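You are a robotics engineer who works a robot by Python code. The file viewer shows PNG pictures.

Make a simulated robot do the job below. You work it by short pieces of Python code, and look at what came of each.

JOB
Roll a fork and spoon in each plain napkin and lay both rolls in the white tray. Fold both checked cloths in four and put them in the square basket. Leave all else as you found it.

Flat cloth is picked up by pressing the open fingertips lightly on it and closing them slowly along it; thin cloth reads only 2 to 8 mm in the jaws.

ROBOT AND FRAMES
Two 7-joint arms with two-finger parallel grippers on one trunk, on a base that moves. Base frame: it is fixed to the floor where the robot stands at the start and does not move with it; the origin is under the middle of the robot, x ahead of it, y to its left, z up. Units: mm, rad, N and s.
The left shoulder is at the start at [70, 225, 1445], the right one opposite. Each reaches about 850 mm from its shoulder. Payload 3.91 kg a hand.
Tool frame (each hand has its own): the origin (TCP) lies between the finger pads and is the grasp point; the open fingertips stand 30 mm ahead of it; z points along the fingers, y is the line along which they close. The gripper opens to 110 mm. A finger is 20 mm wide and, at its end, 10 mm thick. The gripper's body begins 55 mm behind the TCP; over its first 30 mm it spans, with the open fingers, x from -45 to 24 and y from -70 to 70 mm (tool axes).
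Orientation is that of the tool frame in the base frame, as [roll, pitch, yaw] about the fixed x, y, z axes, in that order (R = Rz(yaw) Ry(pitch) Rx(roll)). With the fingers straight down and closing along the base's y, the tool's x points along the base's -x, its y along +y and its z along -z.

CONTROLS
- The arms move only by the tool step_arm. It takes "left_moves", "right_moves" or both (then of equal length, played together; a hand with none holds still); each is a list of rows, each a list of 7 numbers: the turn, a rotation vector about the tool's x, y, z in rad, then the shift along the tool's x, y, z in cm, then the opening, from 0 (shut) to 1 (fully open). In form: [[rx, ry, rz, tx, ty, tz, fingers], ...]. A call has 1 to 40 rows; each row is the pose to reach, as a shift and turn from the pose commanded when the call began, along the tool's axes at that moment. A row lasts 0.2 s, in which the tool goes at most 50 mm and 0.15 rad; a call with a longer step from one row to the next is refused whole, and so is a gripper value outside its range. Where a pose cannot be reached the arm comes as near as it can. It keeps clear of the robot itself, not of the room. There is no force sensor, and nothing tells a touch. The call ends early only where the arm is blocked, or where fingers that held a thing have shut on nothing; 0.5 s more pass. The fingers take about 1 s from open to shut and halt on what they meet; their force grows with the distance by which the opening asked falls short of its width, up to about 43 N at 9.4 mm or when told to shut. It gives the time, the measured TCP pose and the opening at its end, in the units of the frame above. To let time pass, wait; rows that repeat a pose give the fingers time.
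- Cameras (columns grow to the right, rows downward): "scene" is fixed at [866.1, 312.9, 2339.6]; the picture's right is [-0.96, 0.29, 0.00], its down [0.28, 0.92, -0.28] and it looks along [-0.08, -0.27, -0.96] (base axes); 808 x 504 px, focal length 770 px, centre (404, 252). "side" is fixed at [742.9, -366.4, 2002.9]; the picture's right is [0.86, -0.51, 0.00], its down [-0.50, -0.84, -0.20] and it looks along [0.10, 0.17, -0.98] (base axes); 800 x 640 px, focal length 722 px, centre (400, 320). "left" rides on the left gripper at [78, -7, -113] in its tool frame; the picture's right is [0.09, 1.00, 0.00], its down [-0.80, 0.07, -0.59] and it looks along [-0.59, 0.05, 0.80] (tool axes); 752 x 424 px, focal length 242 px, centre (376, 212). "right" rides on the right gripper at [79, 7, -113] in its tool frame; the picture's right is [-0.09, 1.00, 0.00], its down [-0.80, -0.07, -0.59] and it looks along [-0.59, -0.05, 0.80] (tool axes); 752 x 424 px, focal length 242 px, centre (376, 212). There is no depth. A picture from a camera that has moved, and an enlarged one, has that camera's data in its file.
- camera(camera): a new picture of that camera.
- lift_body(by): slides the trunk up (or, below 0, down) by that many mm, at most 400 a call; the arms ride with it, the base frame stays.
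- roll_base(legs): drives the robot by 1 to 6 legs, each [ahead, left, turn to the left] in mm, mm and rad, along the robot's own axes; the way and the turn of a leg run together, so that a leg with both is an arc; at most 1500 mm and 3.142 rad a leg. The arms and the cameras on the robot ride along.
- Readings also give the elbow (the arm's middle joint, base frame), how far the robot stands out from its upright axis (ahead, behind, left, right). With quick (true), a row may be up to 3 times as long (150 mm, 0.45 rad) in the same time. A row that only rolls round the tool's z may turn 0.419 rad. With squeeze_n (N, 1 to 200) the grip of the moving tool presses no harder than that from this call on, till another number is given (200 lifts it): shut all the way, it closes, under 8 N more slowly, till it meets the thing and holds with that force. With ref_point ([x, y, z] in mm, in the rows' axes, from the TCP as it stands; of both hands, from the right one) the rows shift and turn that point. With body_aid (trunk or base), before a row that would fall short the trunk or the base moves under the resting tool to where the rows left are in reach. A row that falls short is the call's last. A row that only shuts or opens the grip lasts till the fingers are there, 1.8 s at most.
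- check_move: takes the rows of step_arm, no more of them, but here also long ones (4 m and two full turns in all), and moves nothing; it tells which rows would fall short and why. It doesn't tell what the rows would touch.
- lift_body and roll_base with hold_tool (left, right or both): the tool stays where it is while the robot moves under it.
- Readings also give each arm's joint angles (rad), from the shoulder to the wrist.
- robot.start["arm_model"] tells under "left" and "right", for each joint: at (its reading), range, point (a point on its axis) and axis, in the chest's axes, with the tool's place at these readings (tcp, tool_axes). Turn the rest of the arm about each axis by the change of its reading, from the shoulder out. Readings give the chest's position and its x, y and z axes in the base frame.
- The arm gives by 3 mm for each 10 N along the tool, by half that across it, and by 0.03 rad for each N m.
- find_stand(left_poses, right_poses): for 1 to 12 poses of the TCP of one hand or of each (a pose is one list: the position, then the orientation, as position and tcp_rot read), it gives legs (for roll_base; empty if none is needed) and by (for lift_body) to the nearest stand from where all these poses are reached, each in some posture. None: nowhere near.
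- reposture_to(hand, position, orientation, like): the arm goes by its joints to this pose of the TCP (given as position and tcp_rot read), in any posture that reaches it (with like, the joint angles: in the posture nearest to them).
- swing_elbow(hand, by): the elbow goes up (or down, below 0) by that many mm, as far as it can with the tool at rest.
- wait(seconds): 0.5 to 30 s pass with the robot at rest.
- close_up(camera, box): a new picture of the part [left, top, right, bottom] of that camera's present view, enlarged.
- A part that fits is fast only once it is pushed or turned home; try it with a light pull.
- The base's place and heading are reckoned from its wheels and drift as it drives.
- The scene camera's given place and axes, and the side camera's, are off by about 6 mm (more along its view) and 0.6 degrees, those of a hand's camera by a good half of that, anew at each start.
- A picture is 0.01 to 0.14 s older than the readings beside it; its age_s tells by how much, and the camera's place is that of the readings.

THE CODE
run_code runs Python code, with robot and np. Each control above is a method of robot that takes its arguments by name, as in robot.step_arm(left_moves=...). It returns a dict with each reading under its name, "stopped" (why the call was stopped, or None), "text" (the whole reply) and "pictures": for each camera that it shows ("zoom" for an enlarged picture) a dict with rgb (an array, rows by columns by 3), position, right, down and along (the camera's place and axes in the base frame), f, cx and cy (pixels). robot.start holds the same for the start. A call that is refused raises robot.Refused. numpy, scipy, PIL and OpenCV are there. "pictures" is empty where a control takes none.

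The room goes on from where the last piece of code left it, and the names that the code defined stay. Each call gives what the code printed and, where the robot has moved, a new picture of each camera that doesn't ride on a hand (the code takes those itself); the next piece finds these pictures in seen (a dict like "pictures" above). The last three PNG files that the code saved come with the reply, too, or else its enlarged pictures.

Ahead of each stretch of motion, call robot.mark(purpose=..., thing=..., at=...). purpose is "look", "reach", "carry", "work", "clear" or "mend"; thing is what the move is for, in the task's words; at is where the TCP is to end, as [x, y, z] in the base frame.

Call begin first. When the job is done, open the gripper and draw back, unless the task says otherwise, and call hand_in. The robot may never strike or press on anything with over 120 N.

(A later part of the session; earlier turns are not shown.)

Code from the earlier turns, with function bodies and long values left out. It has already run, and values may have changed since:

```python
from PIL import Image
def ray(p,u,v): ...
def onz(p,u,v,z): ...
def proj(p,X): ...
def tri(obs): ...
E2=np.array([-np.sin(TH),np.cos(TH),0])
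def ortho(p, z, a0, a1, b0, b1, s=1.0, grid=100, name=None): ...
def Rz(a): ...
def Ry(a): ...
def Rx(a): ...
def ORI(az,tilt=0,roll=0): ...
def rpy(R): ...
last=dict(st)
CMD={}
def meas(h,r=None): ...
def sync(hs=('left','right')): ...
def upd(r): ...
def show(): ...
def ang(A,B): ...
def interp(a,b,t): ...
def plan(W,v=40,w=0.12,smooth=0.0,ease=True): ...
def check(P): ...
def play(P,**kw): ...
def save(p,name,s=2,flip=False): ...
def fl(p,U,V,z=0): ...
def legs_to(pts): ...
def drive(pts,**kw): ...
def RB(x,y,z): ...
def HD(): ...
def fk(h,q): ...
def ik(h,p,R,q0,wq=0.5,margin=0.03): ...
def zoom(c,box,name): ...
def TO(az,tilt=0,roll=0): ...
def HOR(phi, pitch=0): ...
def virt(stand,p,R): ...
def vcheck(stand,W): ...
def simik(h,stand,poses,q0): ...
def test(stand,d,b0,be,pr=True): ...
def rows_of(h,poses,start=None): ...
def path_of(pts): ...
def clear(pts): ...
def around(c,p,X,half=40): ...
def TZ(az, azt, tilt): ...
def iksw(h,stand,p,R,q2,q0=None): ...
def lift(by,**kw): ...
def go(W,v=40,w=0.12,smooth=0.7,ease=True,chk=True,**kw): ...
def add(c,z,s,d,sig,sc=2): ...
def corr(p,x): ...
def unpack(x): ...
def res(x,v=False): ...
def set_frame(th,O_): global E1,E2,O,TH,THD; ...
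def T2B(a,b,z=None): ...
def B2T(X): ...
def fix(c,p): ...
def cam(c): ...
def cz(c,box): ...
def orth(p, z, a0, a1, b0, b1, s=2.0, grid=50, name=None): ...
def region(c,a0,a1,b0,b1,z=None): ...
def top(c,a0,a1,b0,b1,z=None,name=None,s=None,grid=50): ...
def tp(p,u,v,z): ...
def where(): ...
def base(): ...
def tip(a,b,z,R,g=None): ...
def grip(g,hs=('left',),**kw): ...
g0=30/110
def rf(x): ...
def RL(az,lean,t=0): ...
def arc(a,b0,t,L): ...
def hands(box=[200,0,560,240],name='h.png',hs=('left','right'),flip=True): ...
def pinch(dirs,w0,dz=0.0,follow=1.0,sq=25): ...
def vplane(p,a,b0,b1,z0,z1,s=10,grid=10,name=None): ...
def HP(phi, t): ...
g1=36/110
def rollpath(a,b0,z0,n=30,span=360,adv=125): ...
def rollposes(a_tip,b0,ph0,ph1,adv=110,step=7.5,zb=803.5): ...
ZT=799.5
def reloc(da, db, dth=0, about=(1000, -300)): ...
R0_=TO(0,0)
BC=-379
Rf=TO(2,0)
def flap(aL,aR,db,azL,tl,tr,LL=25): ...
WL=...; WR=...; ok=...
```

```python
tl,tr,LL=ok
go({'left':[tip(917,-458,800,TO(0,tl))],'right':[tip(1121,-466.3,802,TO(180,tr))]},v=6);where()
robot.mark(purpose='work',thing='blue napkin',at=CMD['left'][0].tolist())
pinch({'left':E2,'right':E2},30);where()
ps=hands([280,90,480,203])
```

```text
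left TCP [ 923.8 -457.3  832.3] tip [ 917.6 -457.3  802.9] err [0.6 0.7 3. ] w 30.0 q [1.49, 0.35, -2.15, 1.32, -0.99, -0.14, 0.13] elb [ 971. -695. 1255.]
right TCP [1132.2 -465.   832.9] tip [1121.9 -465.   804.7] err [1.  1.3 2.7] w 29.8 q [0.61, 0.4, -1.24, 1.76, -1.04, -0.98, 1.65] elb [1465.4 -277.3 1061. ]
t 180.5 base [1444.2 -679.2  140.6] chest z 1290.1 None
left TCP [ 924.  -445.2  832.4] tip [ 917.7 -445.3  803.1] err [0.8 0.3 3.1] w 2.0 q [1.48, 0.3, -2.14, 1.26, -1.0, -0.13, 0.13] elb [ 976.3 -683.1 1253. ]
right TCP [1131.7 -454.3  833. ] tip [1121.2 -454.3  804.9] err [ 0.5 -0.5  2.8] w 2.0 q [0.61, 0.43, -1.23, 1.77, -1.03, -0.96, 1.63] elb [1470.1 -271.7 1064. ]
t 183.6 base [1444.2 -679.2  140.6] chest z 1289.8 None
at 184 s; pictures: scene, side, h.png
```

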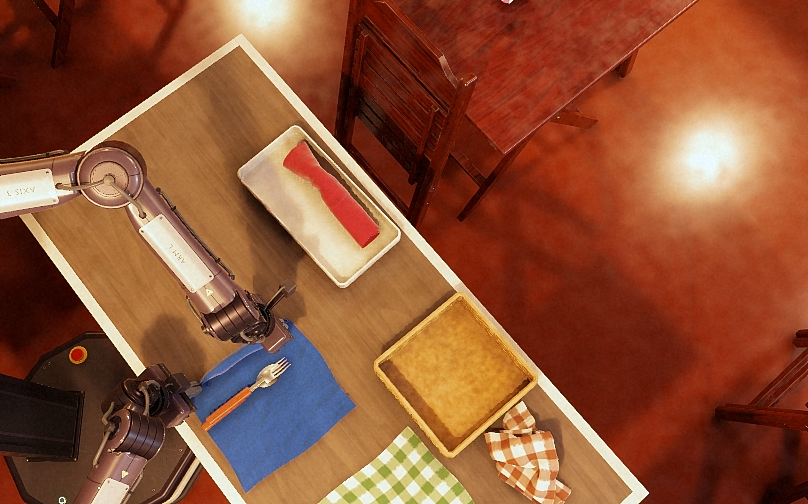

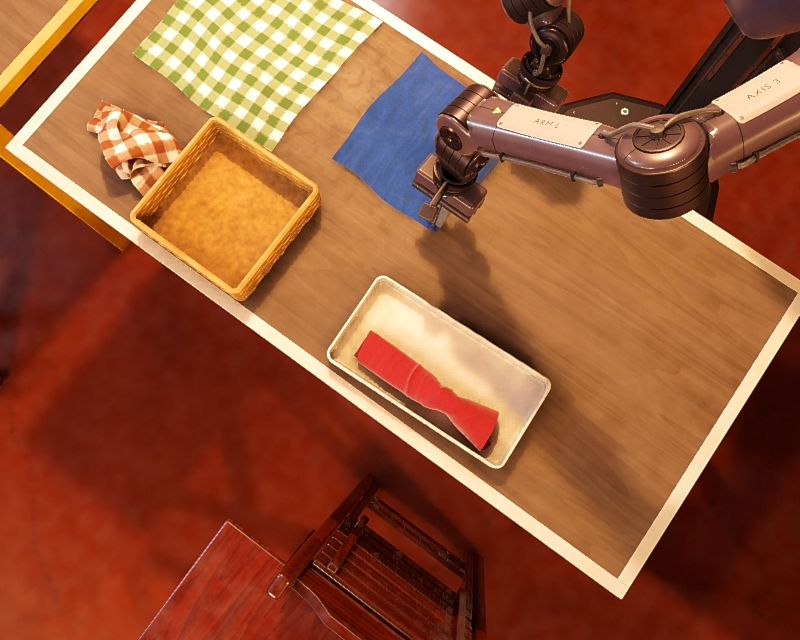

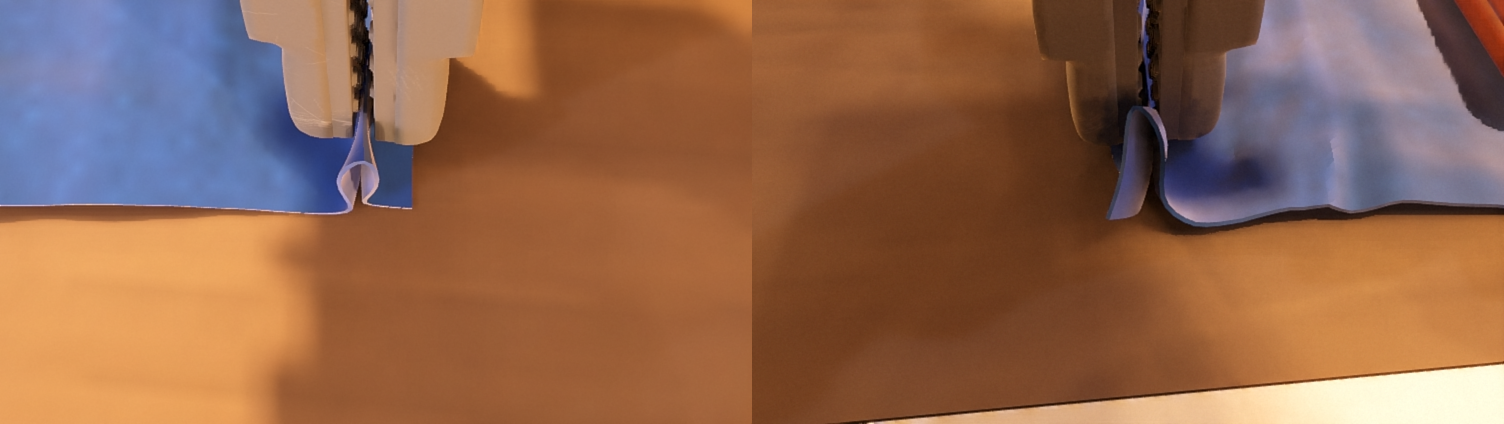

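```python
top('scene',880,1210,-540,-200,ZT+20,'o3.png');z=cz('right',[200,60,400,230]);save(z,'z1.png',1.6,True)
z=cz('left',[330,120,560,260]);save(z,'z2.png',1.6)
```

```text
at 184 s; pictures: o3.png, z1.png, z2.png
```

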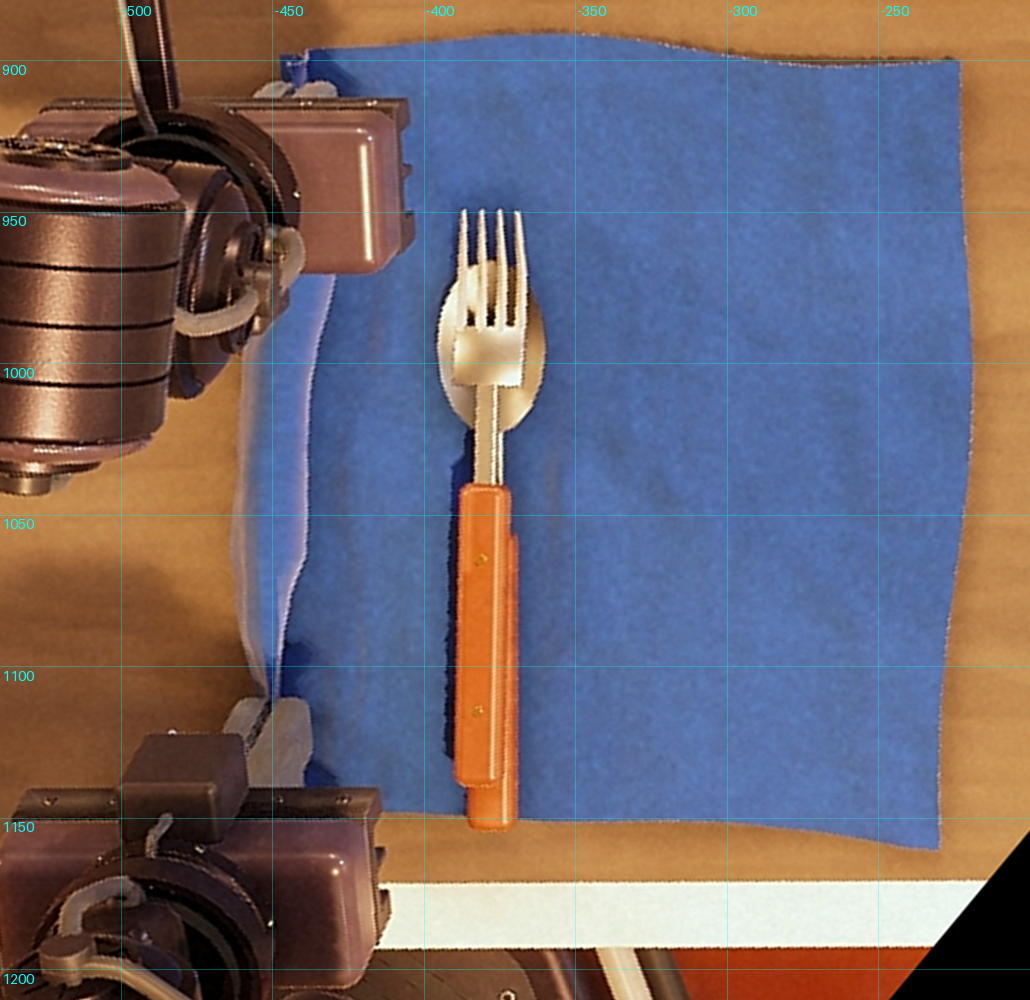

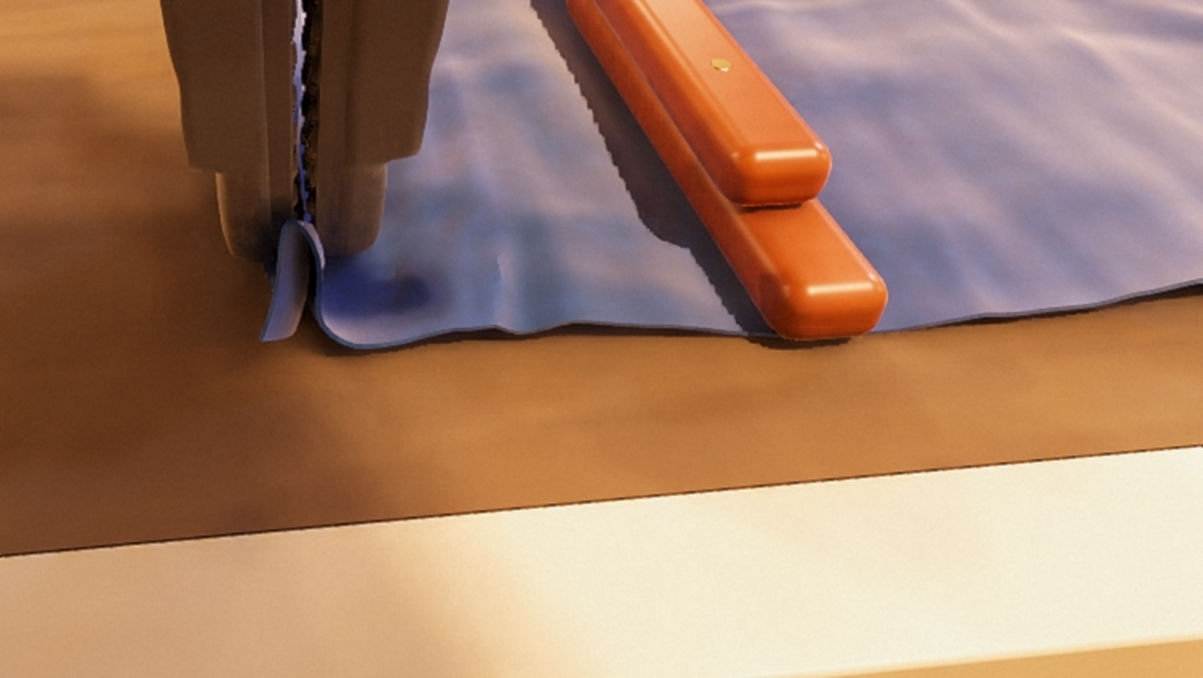

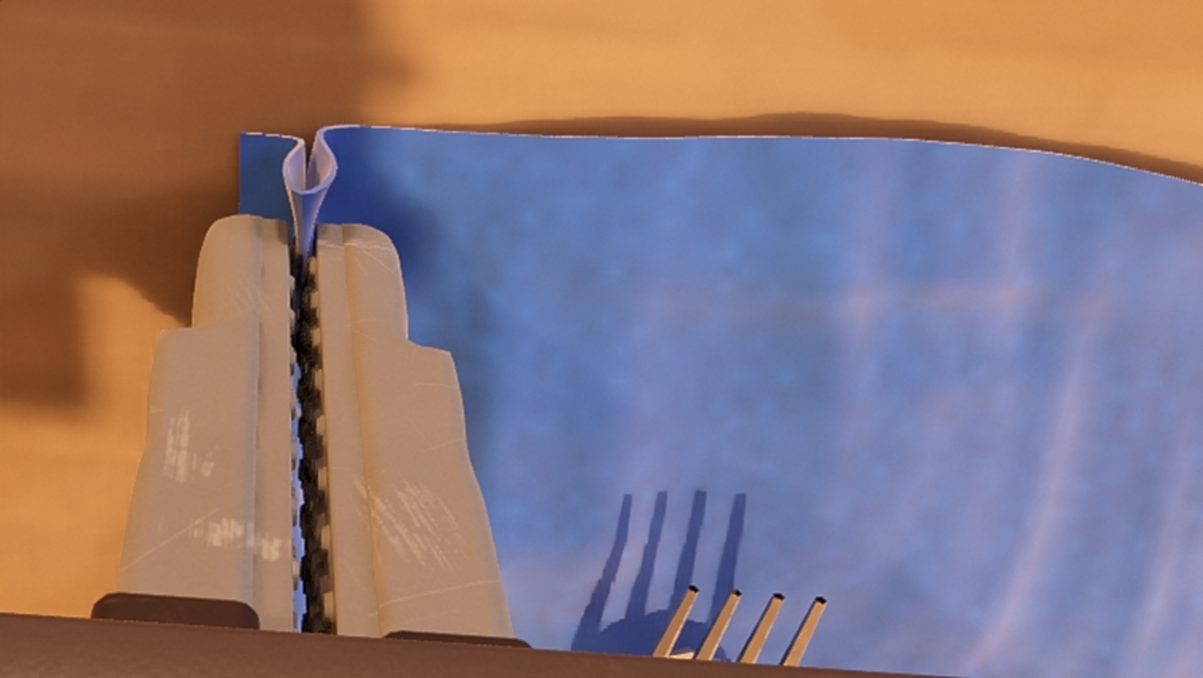

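```python
F=flap(917,1121,501,0,tl,tr,LL)
F['left'][-2]=tip(917,-362,830,RL(0,LL,tl));F['left'][-1]=tip(917,-355,813,RL(0,LL,tl))
F['right'][-1]=tip(1121,-355,818,RL(180,30,tr))
robot.mark(purpose='work',thing='blue napkin',at=F['left'][-1][0].tolist())
go(F,v=[14]*6+[8],w=0.08,smooth=0.5);where()
ps=hands([200,0,560,240]);top('scene',880,1210,-540,-200,ZT+20,'o3.png')
```

```text
left TCP [ 924.  -350.2  842.7] tip [ 917.7 -352.6  813.5] err [0.7 2.3 0.5] w 2.0 q [1.38, -0.15, -2.18, 0.57, -1.14, 0.15, -0.04] elb [1062.7 -581.7 1222. ]
right TCP [1132.8 -339.8  842.8] tip [1122.5 -354.   818.4] err [1.5 1.1 0.4] w 2.0 q [0.59, 0.59, -0.86, 1.47, -1.2, -0.19, 1.39] elb [1510.1 -243.7 1083. ]
t 186.9 base [1444.2 -679.2  140.6] chest z 1289.8 None
at 187 s; pictures: scene, side, h.png, o3.png
```

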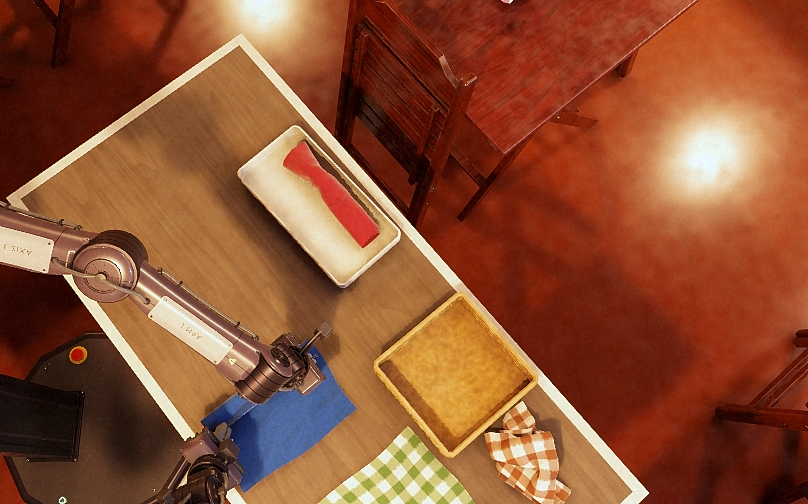

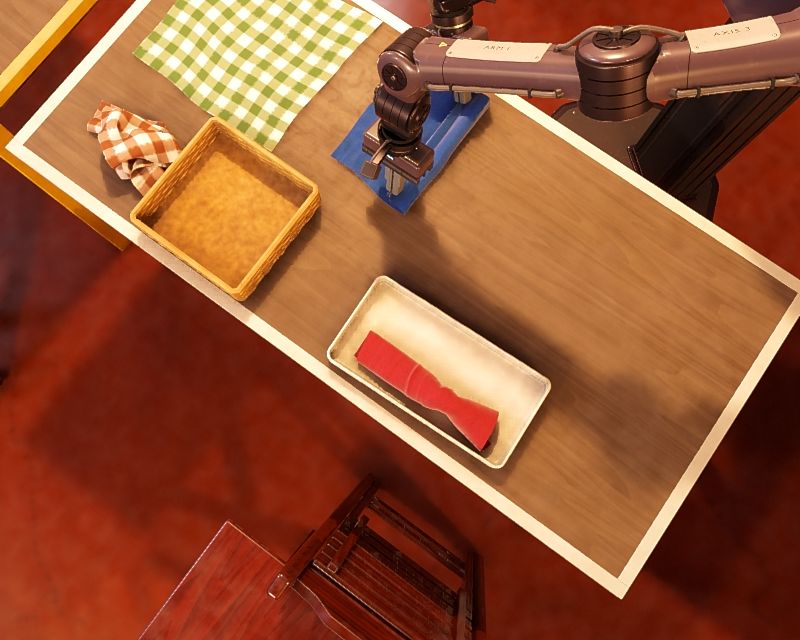

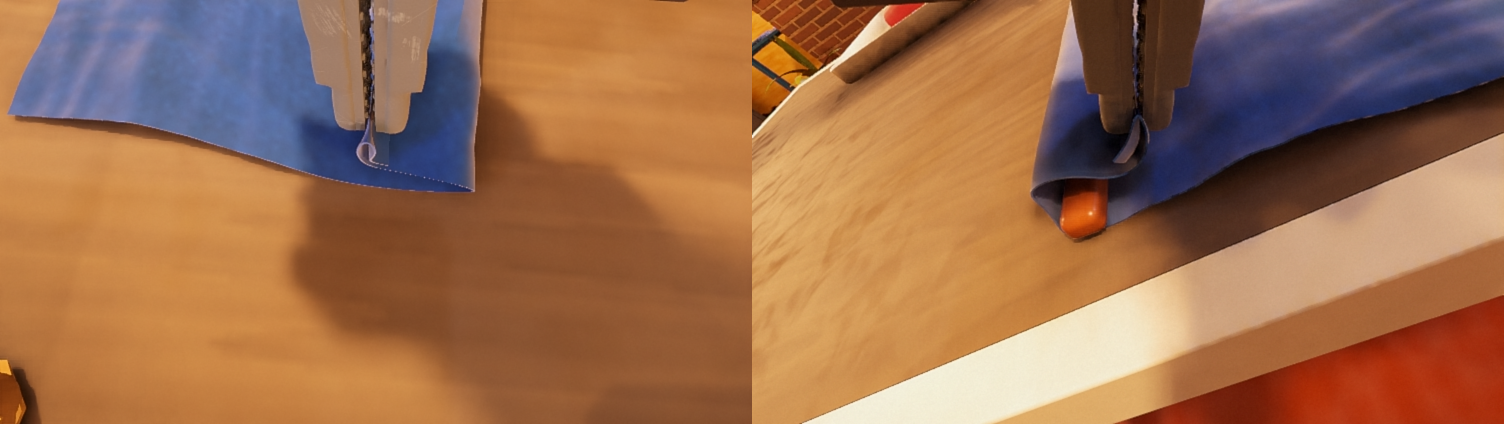

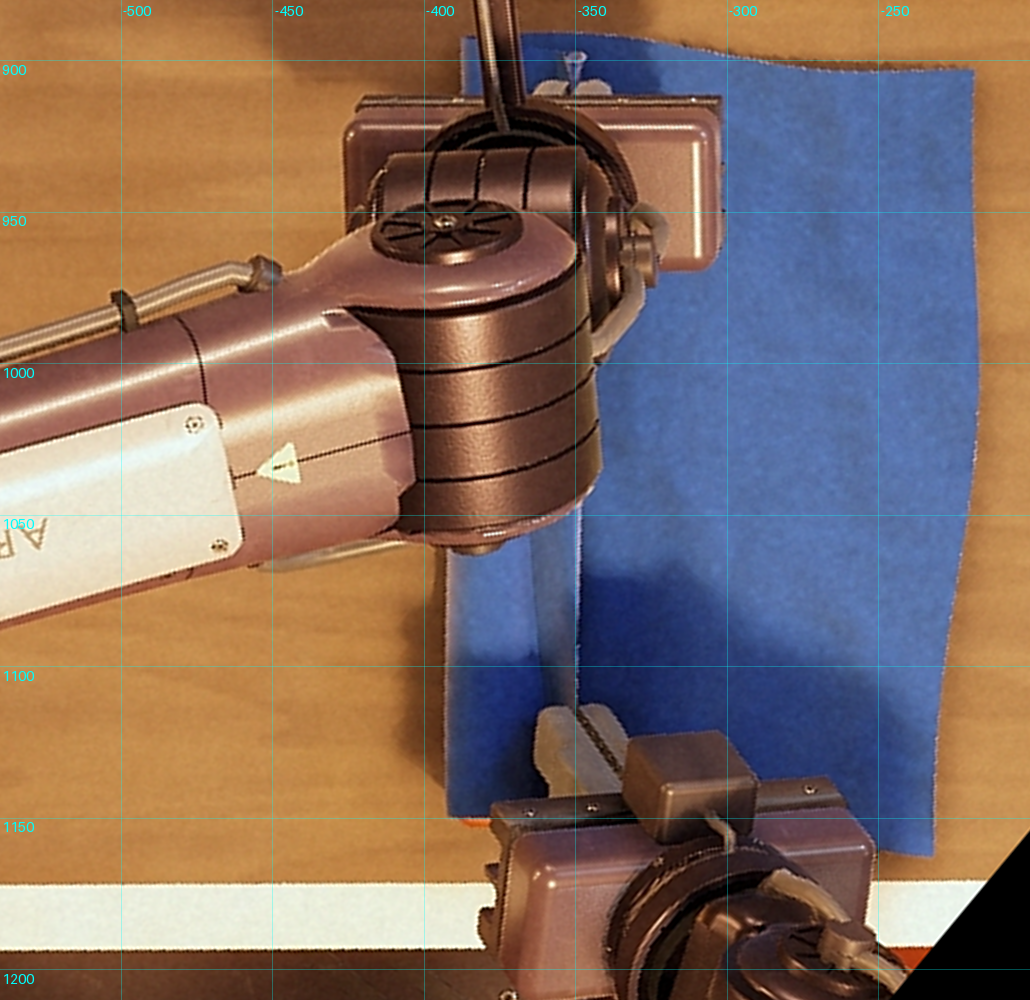

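```python
robot.mark(purpose='clear',thing='blue napkin',at=tip(1130,-320,850,RL(180,30,tr))[0].tolist())
grip(14/110,hs=('right',))
go({'right':[tip(1121,-335,825,RL(180,30,tr)),tip(1130,-320,850,RL(180,30,tr))]},v=12)
z=cz('right',[340,40,490,170]);save(z,'z1.png',1.5,True)
WR=[tip(1150,-328,885,HP(175,55),0.2),tip(1150,-357,885,HP(110,85),g1),tip(1140,-377,875,HP(55,90),g1),tip(1126,-380,856,HP(0,90),g1)]
P=plan({'right':WR},40,0.145,0.5);r=check(P)
PP={'right':P['right'][2::3]+[tip(1120,-380,815,HOR(0),g1)]+rollpath(1120,-380,822,24,adv=110)};r2=check(PP)
if 'every row' in r['text'] and 'every row' in r2['text']:
    robot.mark(purpose='reach',thing='fork and spoon in the blue napkin',at=tip(1120,-380,815,HOR(0))[0].tolist())
    play(P);where();z=cz('right',[290,130,470,250]);save(z,'z2.png',1.5)
    top('side',880,1210,-540,-200,ZT+20,'o3.png')
```

```text
29 rows: every row is in reach
34 rows: every row is in reach
left TCP [ 923.9 -350.   842.5] tip [ 917.7 -352.4  813.3] err [0.7 2.5 0.3] w 2.0 q [1.38, -0.15, -2.19, 0.56, -1.14, 0.15, -0.05] elb [1064.4 -580.2 1221. ]
right TCP [1157.3 -378.7  856.2] tip [1127.3 -378.7  856.1] err [1.3 1.3 0.2] w 36.0 q [0.23, 0.73, -1.48, 1.6, 0.81, 0.27, -2.46] elb [1606.1 -281.5 1060. ]
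t 196.1 base [1444.2 -679.2  140.6] chest z 1289.4 None
at 196 s; pictures: scene, side, z1.png, z2.png, o3.png
```

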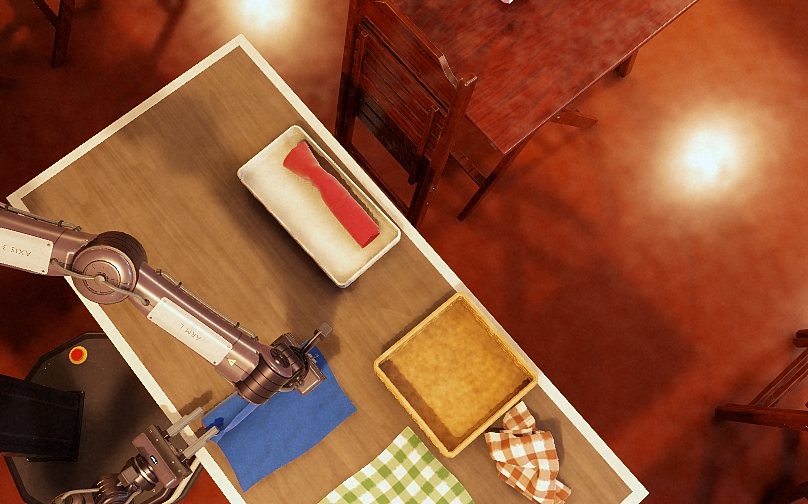

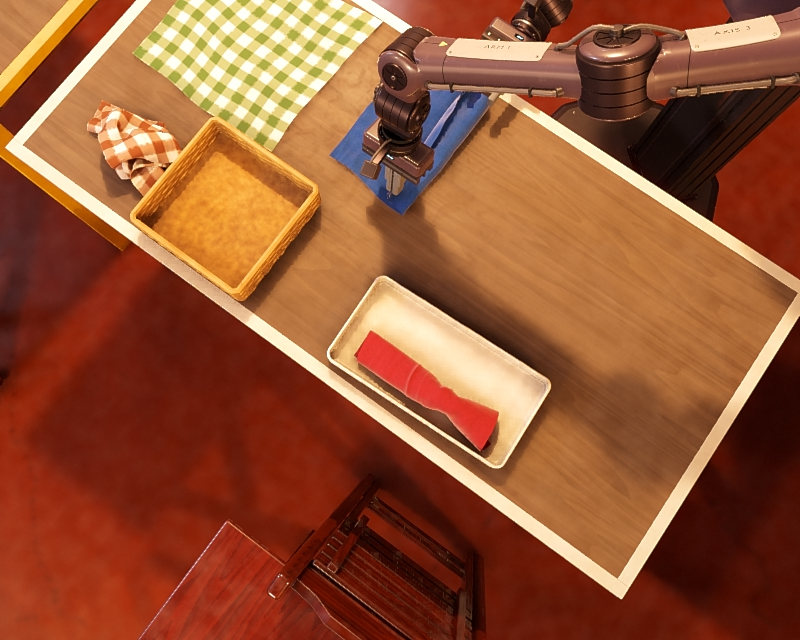

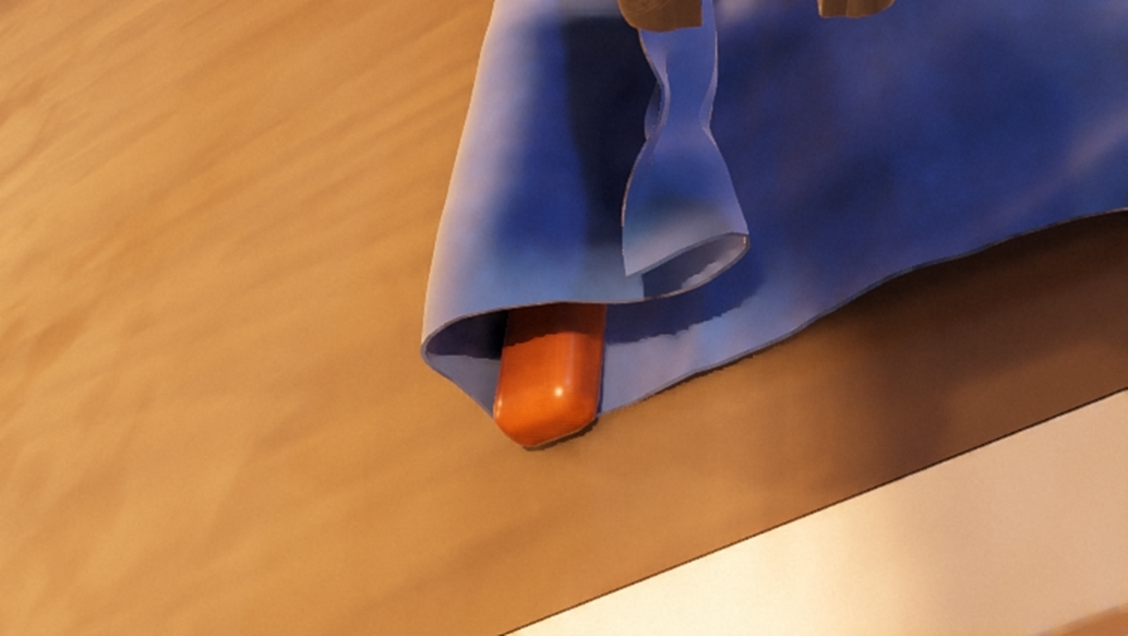

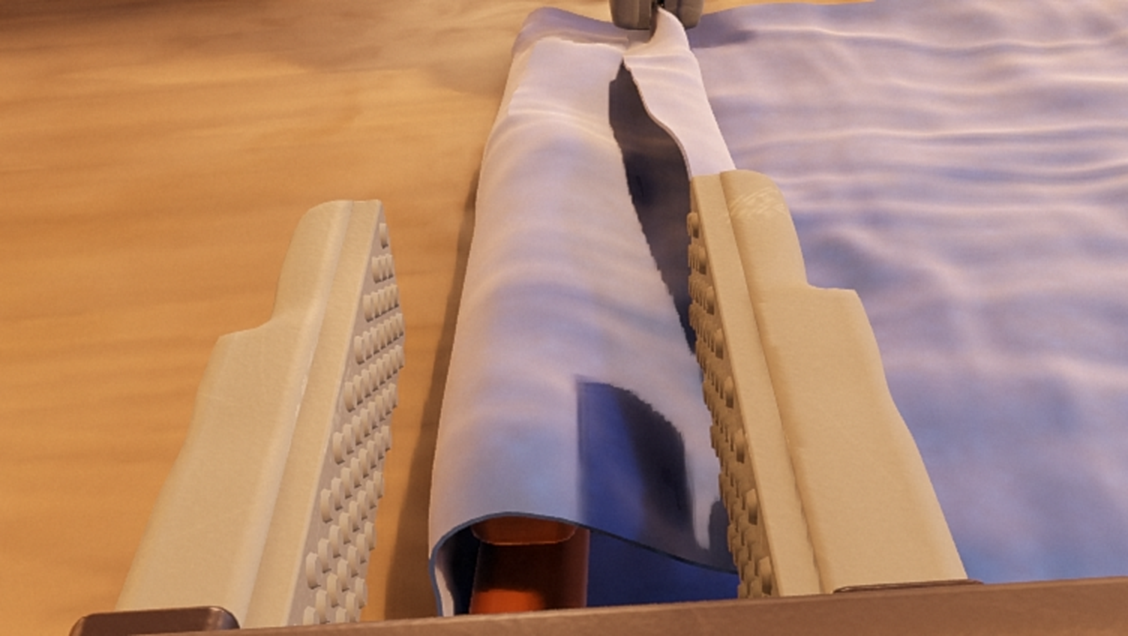

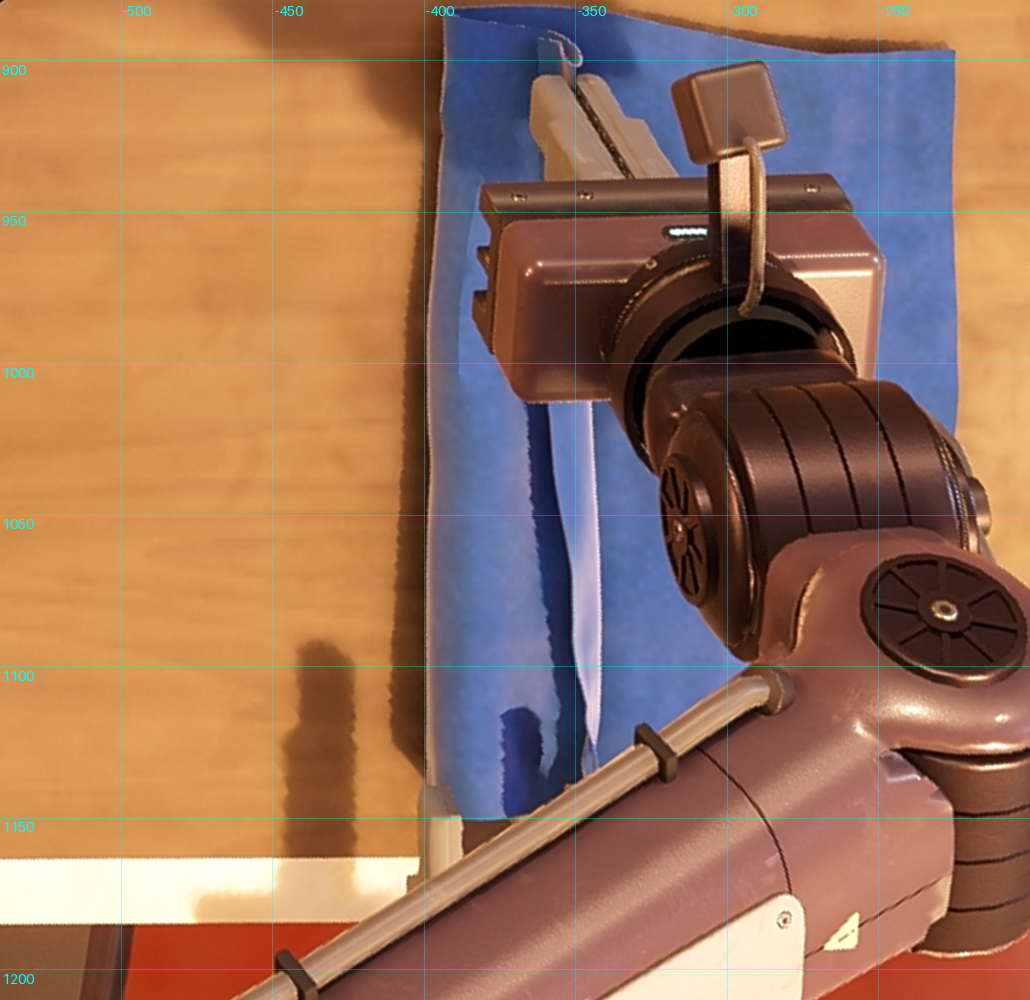

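```python
print('fork end',tp(z,525/1.5,543/1.5,816),'left',tp(z,471/1.5,530/1.5,819),'right',tp(z,580/1.5,528/1.5,819))
sync(['right'])
go({'right':[tip(1120,-381,830,HOR(0)),tip(1120,-381,814.5,HOR(0))]},v=[12,6]);where()
z=cz('right',[290,130,470,250]);save(z,'z2.png',1.5)
```

```text
fork end [1133.8 -384.   816. ] left [1133.7 -391.2  819. ] right [1134.8 -376.2  819. ]
left TCP [ 924.  -350.1  842.6] tip [ 917.8 -352.5  813.4] err [0.8 2.3 0.4] w 2.0 q [1.38, -0.15, -2.19, 0.56, -1.14, 0.15, -0.05] elb [1064.4 -580.2 1221. ]
right TCP [1149.7 -382.   815.6] tip [1119.7 -382.1  815.6] err [-0.3 -1.   1.1] w 36.0 q [0.21, 0.62, -1.46, 1.4, 0.82, 0.35, -2.41] elb [1588.2 -304.1 1039. ]
t 197.7 base [1444.2 -679.2  140.6] chest z 1289.4 None
at 198 s; pictures: scene, side, z2.png
```

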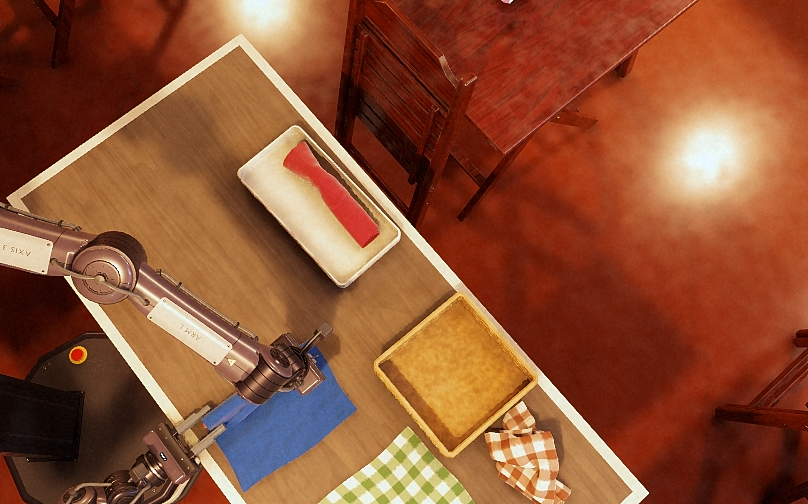

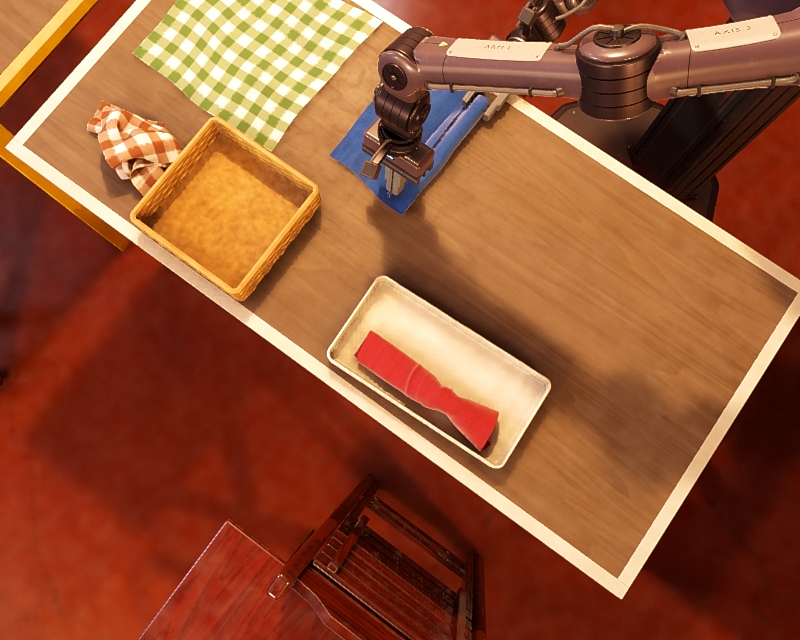

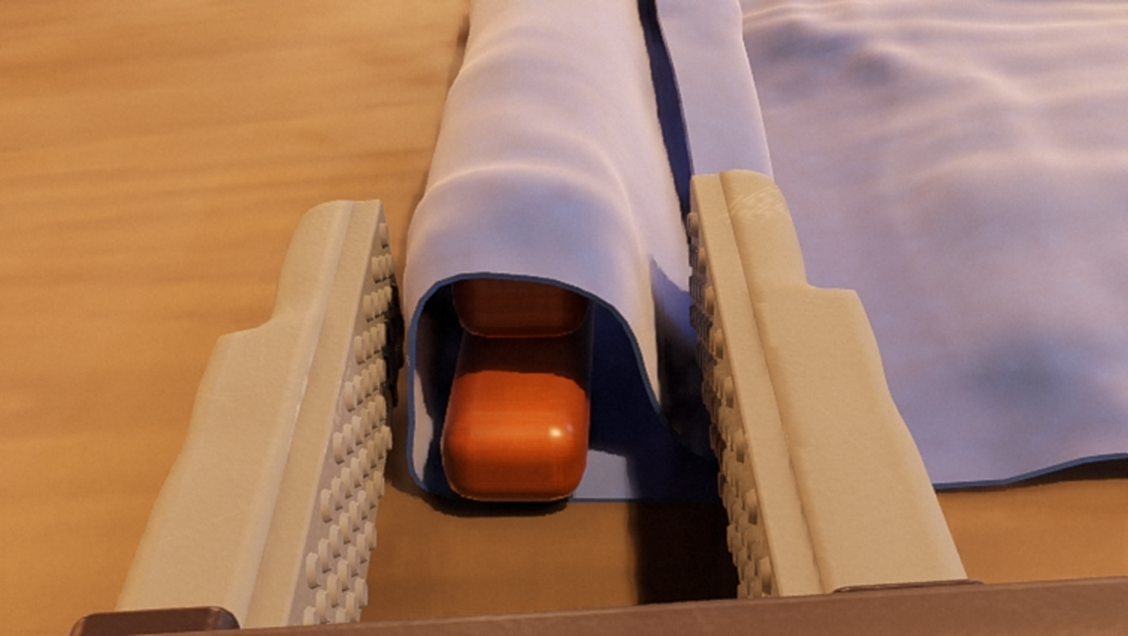

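```python
robot.mark(purpose='work',thing='blue napkin roll',at=CMD['right'][0].tolist())
p,R,_=tip(1117,-382.5,814,HOR(0))
play({'right':[(p,R,w/110) for w in(36,30,25,20,12,0,0,0)]},squeeze_n=35);print(last['right_gripper_width'])
robot.mark(purpose='clear',thing='blue napkin',at=tip(1010,-285,895,TO(0,-12))[0].tolist())
grip(14/110,hs=('left',))
go({'left':[tip(917,-340,822,RL(0,LL,tl)),tip(928,-328,850,RL(0,0,tl)),tip(990,-300,895,TO(0,-12),0.66)]},v=[10,20,35]);where()
z=cz('right',[290,130,470,250]);save(z,'z2.png',1.5);save(cz('left',[200,0,560,240]),'z1.png',1.5,True)
```

```text
17.8
left TCP [ 996.8 -299.6  925. ] tip [ 990.4 -299.6  895.7] err [0.5 0.4 0.7] w 72.2 q [1.54, -0.14, -2.0, 0.86, -1.26, 0.04, 0.15] elb [1057.5 -576.  1274. ]
right TCP [1146.4 -383.2  814.6] tip [1116.4 -383.2  814.8] err [-0.6 -0.7  0.6] w 17.8 q [0.21, 0.6, -1.46, 1.39, 0.82, 0.36, -2.41] elb [1584.7 -306.9 1037. ]
t 204.4 base [1444.2 -679.2  140.6] chest z 1289.4 None
at 204 s; pictures: scene, side, z2.png, z1.png
```

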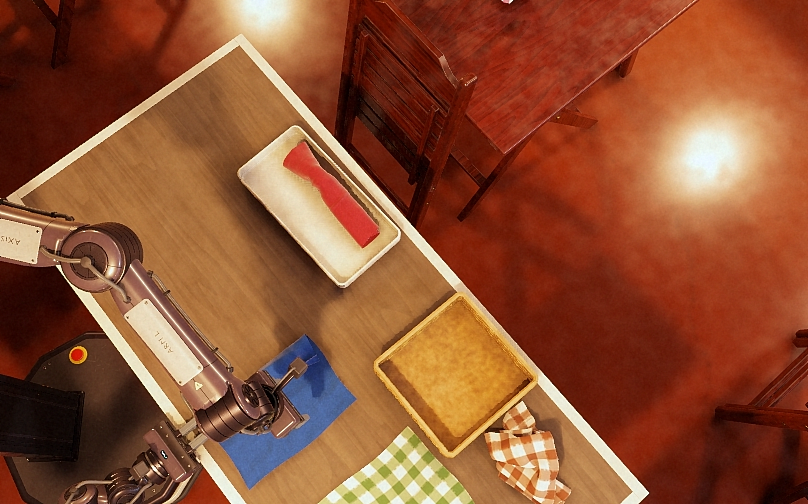

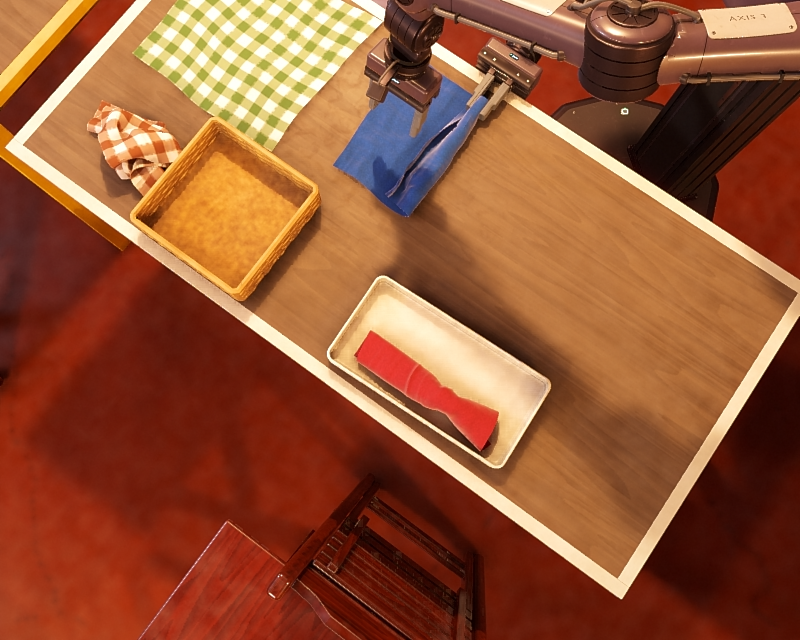

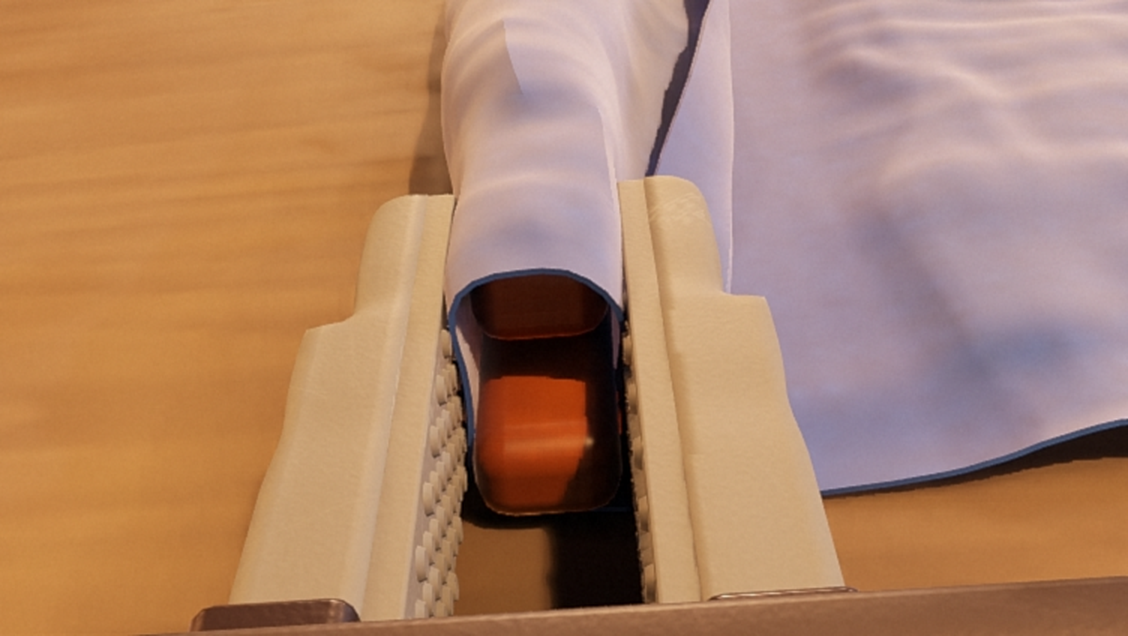

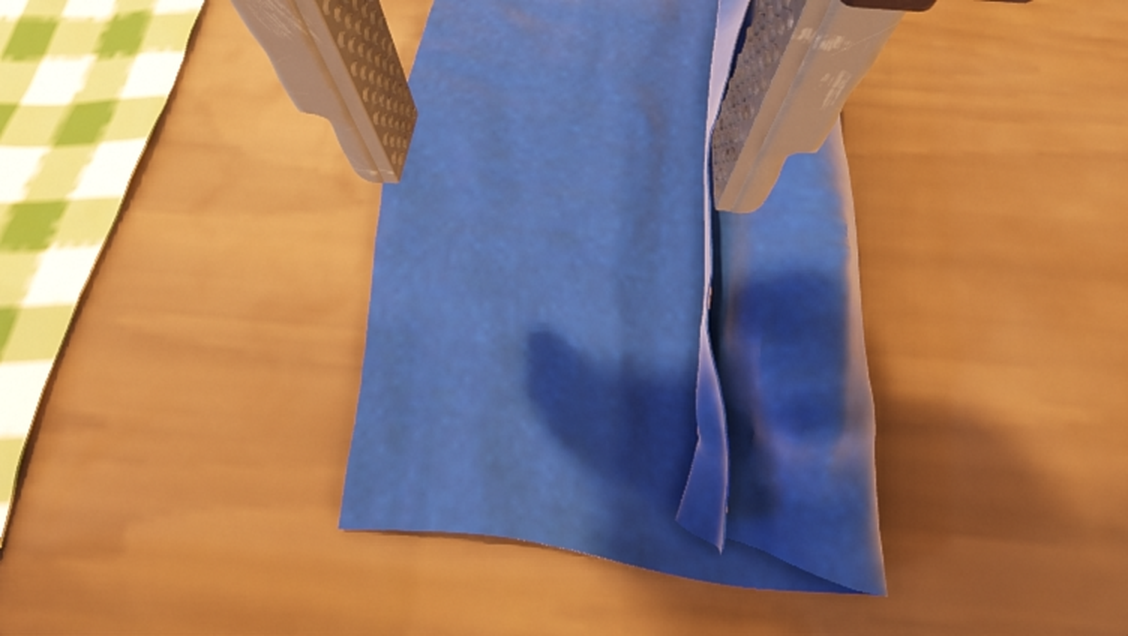

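```python
RP=rollposes(1123,-382.5,0,360,adv=118)
RP=[tip(1121,-382.5,815,HOR(0),0.0)]+RP
r=check({'right':RP[::2]})
if 'every row' in r['text']:
    robot.mark(purpose='work',thing='blue napkin roll',at=RP[-1][0].tolist())
    play({'right':RP[:25]});
    if not last['stopped']: play({'right':RP[25:]})
    where()
    z=cz('right',[250,100,500,260]);save(z,'z2.png',1.5);top('side',860,1210,-440,-120,ZT+15,'o3.png');top('scene',860,1210,-440,-120,ZT+15,'o2.png')
```

```text
25 rows: every row is in reach
left TCP [ 996.5 -299.9  925. ] tip [ 990.1 -299.8  895.7] err [0.3 0.1 0.7] w 72.2 q [1.54, -0.14, -2.0, 0.86, -1.26, 0.04, 0.16] elb [1057.5 -576.  1274. ]
right TCP [1152.2 -264.8  818.3] tip [1122.2 -264.6  818.5] err [-0.8 -0.3  0.8] w 17.8 q [-0.15, 0.13, 0.1, 1.24, -0.85, 0.43, 2.9] elb [1576.  -445.6  993. ]
t 215.0 base [1444.2 -679.2  140.6] chest z 1289.5 None
at 215 s; pictures: scene, side, z2.png, o3.png, o2.png
```

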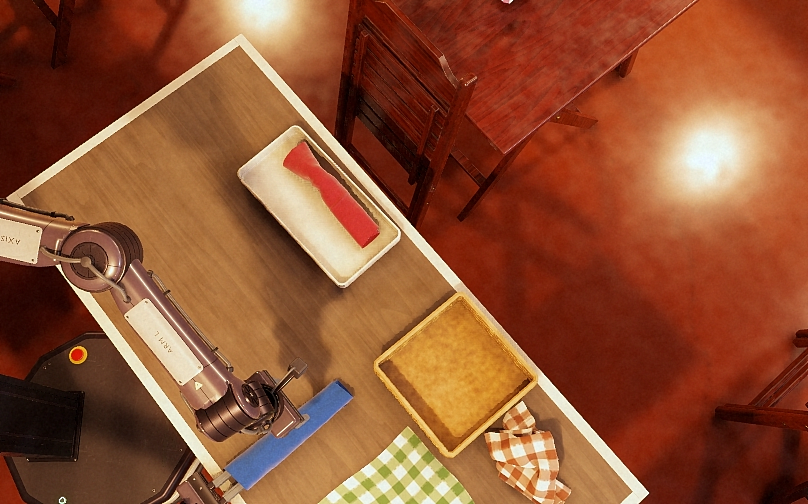

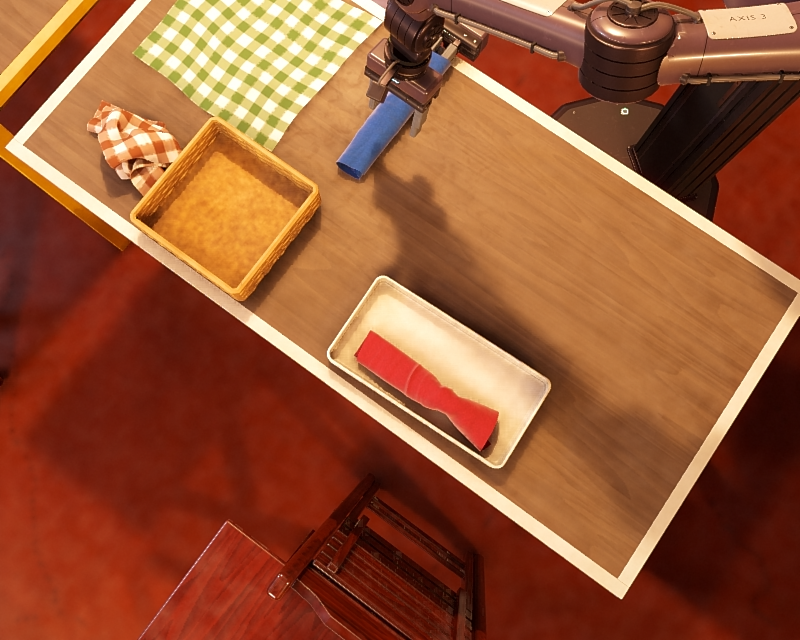

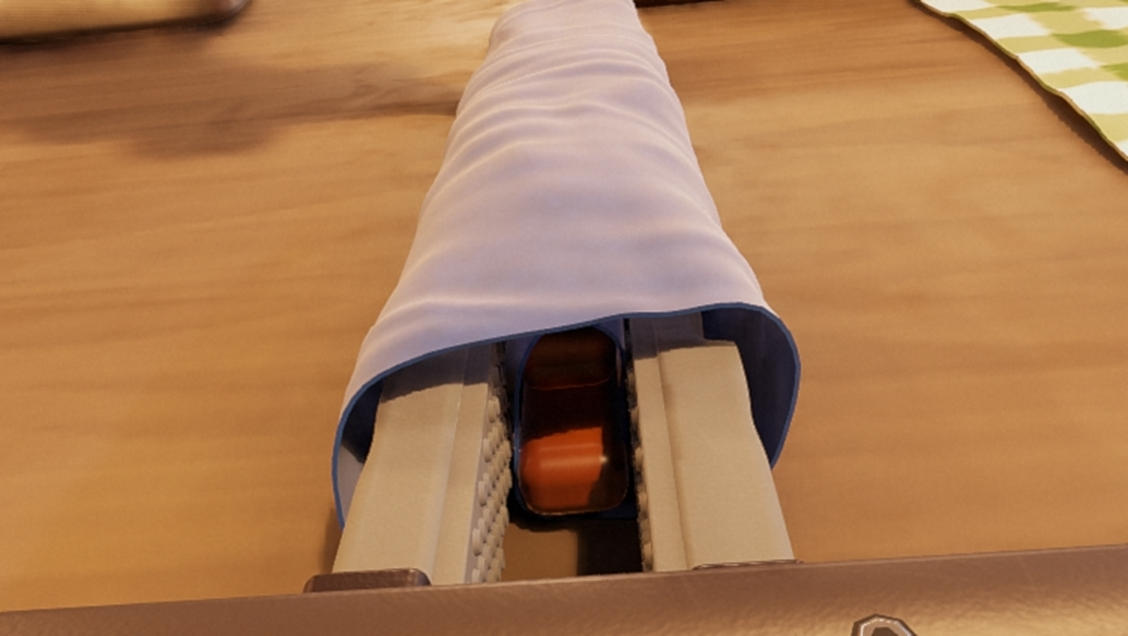

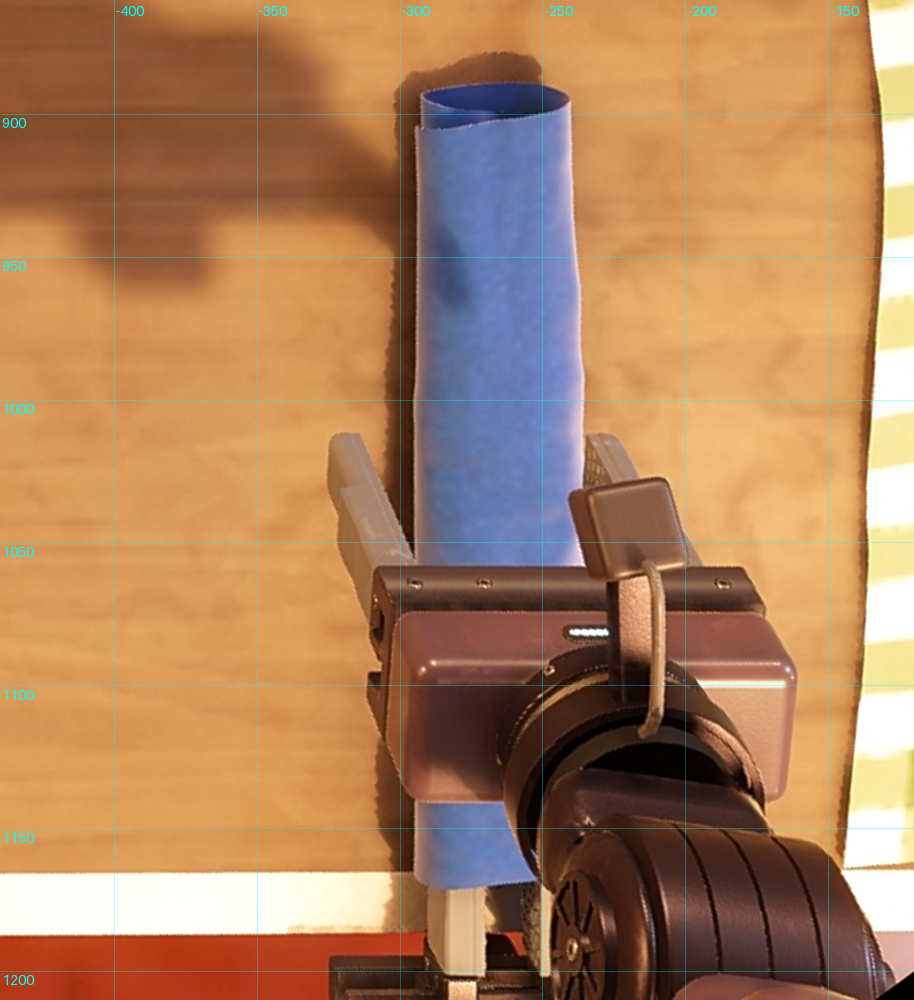

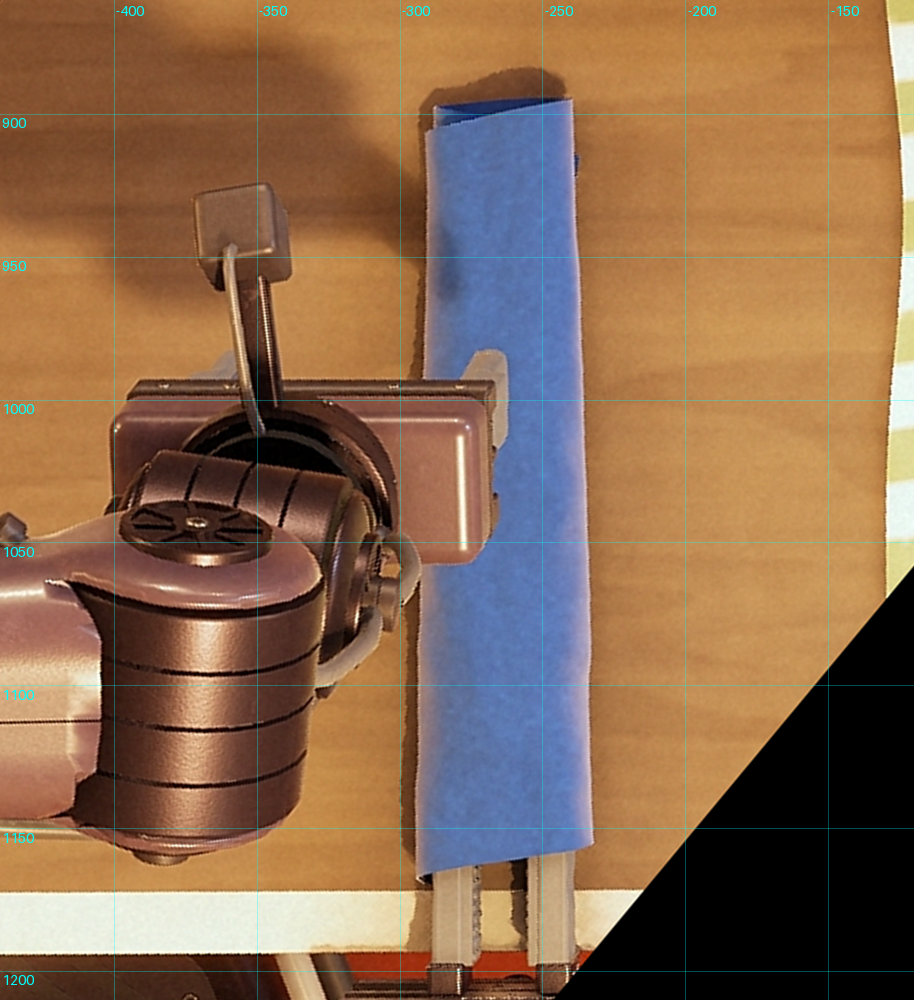

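```python
Rq=TO(0,-10);Rt=TO(-87.2,-10)
WG=[tip(1066,-264.5,852,Rq,0.68),tip(1069,-264.5,805,Rq,0.68)]
WC=[tip(1062,-270,845,Rq),tip(960,-440,880,TO(-30,-10)),tip(790,-620,872,Rt),tip(760,-633,830,Rt),tip(744,-634,813,Rt),tip(741,-634,808,Rt)]
r=check(plan({'left':WG+WC},35,0.135,0.5))
if 'every row' in r['text']:
    robot.mark(purpose='reach',thing='blue roll',at=WG[-1][0].tolist())
    go({'left':WG},v=[25,15])
    p,R=CMD['left']
    play({'left':[(p,R,w/110) for w in(64,54,44,34,24,12,0,0,0)]},squeeze_n=18);where()
    if 16<last['left_gripper_width']<28:
        robot.mark(purpose='clear',thing='blue roll',at=tip(1195,-264.5,822,HOR(0))[0].tolist())
        grip(23/110,hs=('right',))
        go({'right':[tip(1168,-264.5,817.5,HOR(0)),tip(1198,-264.5,822,HOR(0))]},v=[8,16]);where()
    save(cz('right',[250,60,500,260]),'z1.png',1.6);save(cz('left',[200,0,560,240]),'z2.png',1.5,True)
```

```text
22 rows: left hand would fall short: row 9, 16, 17, 18, 19, 20 (row 9: the arm would meet the robot's body; short by 10.0 mm and 0.017 rad; another posture of the arm reaches the last pose; with body_aid the robot looks for a place from which the rows are in reach)
at 215 s; pictures: scene, side
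```

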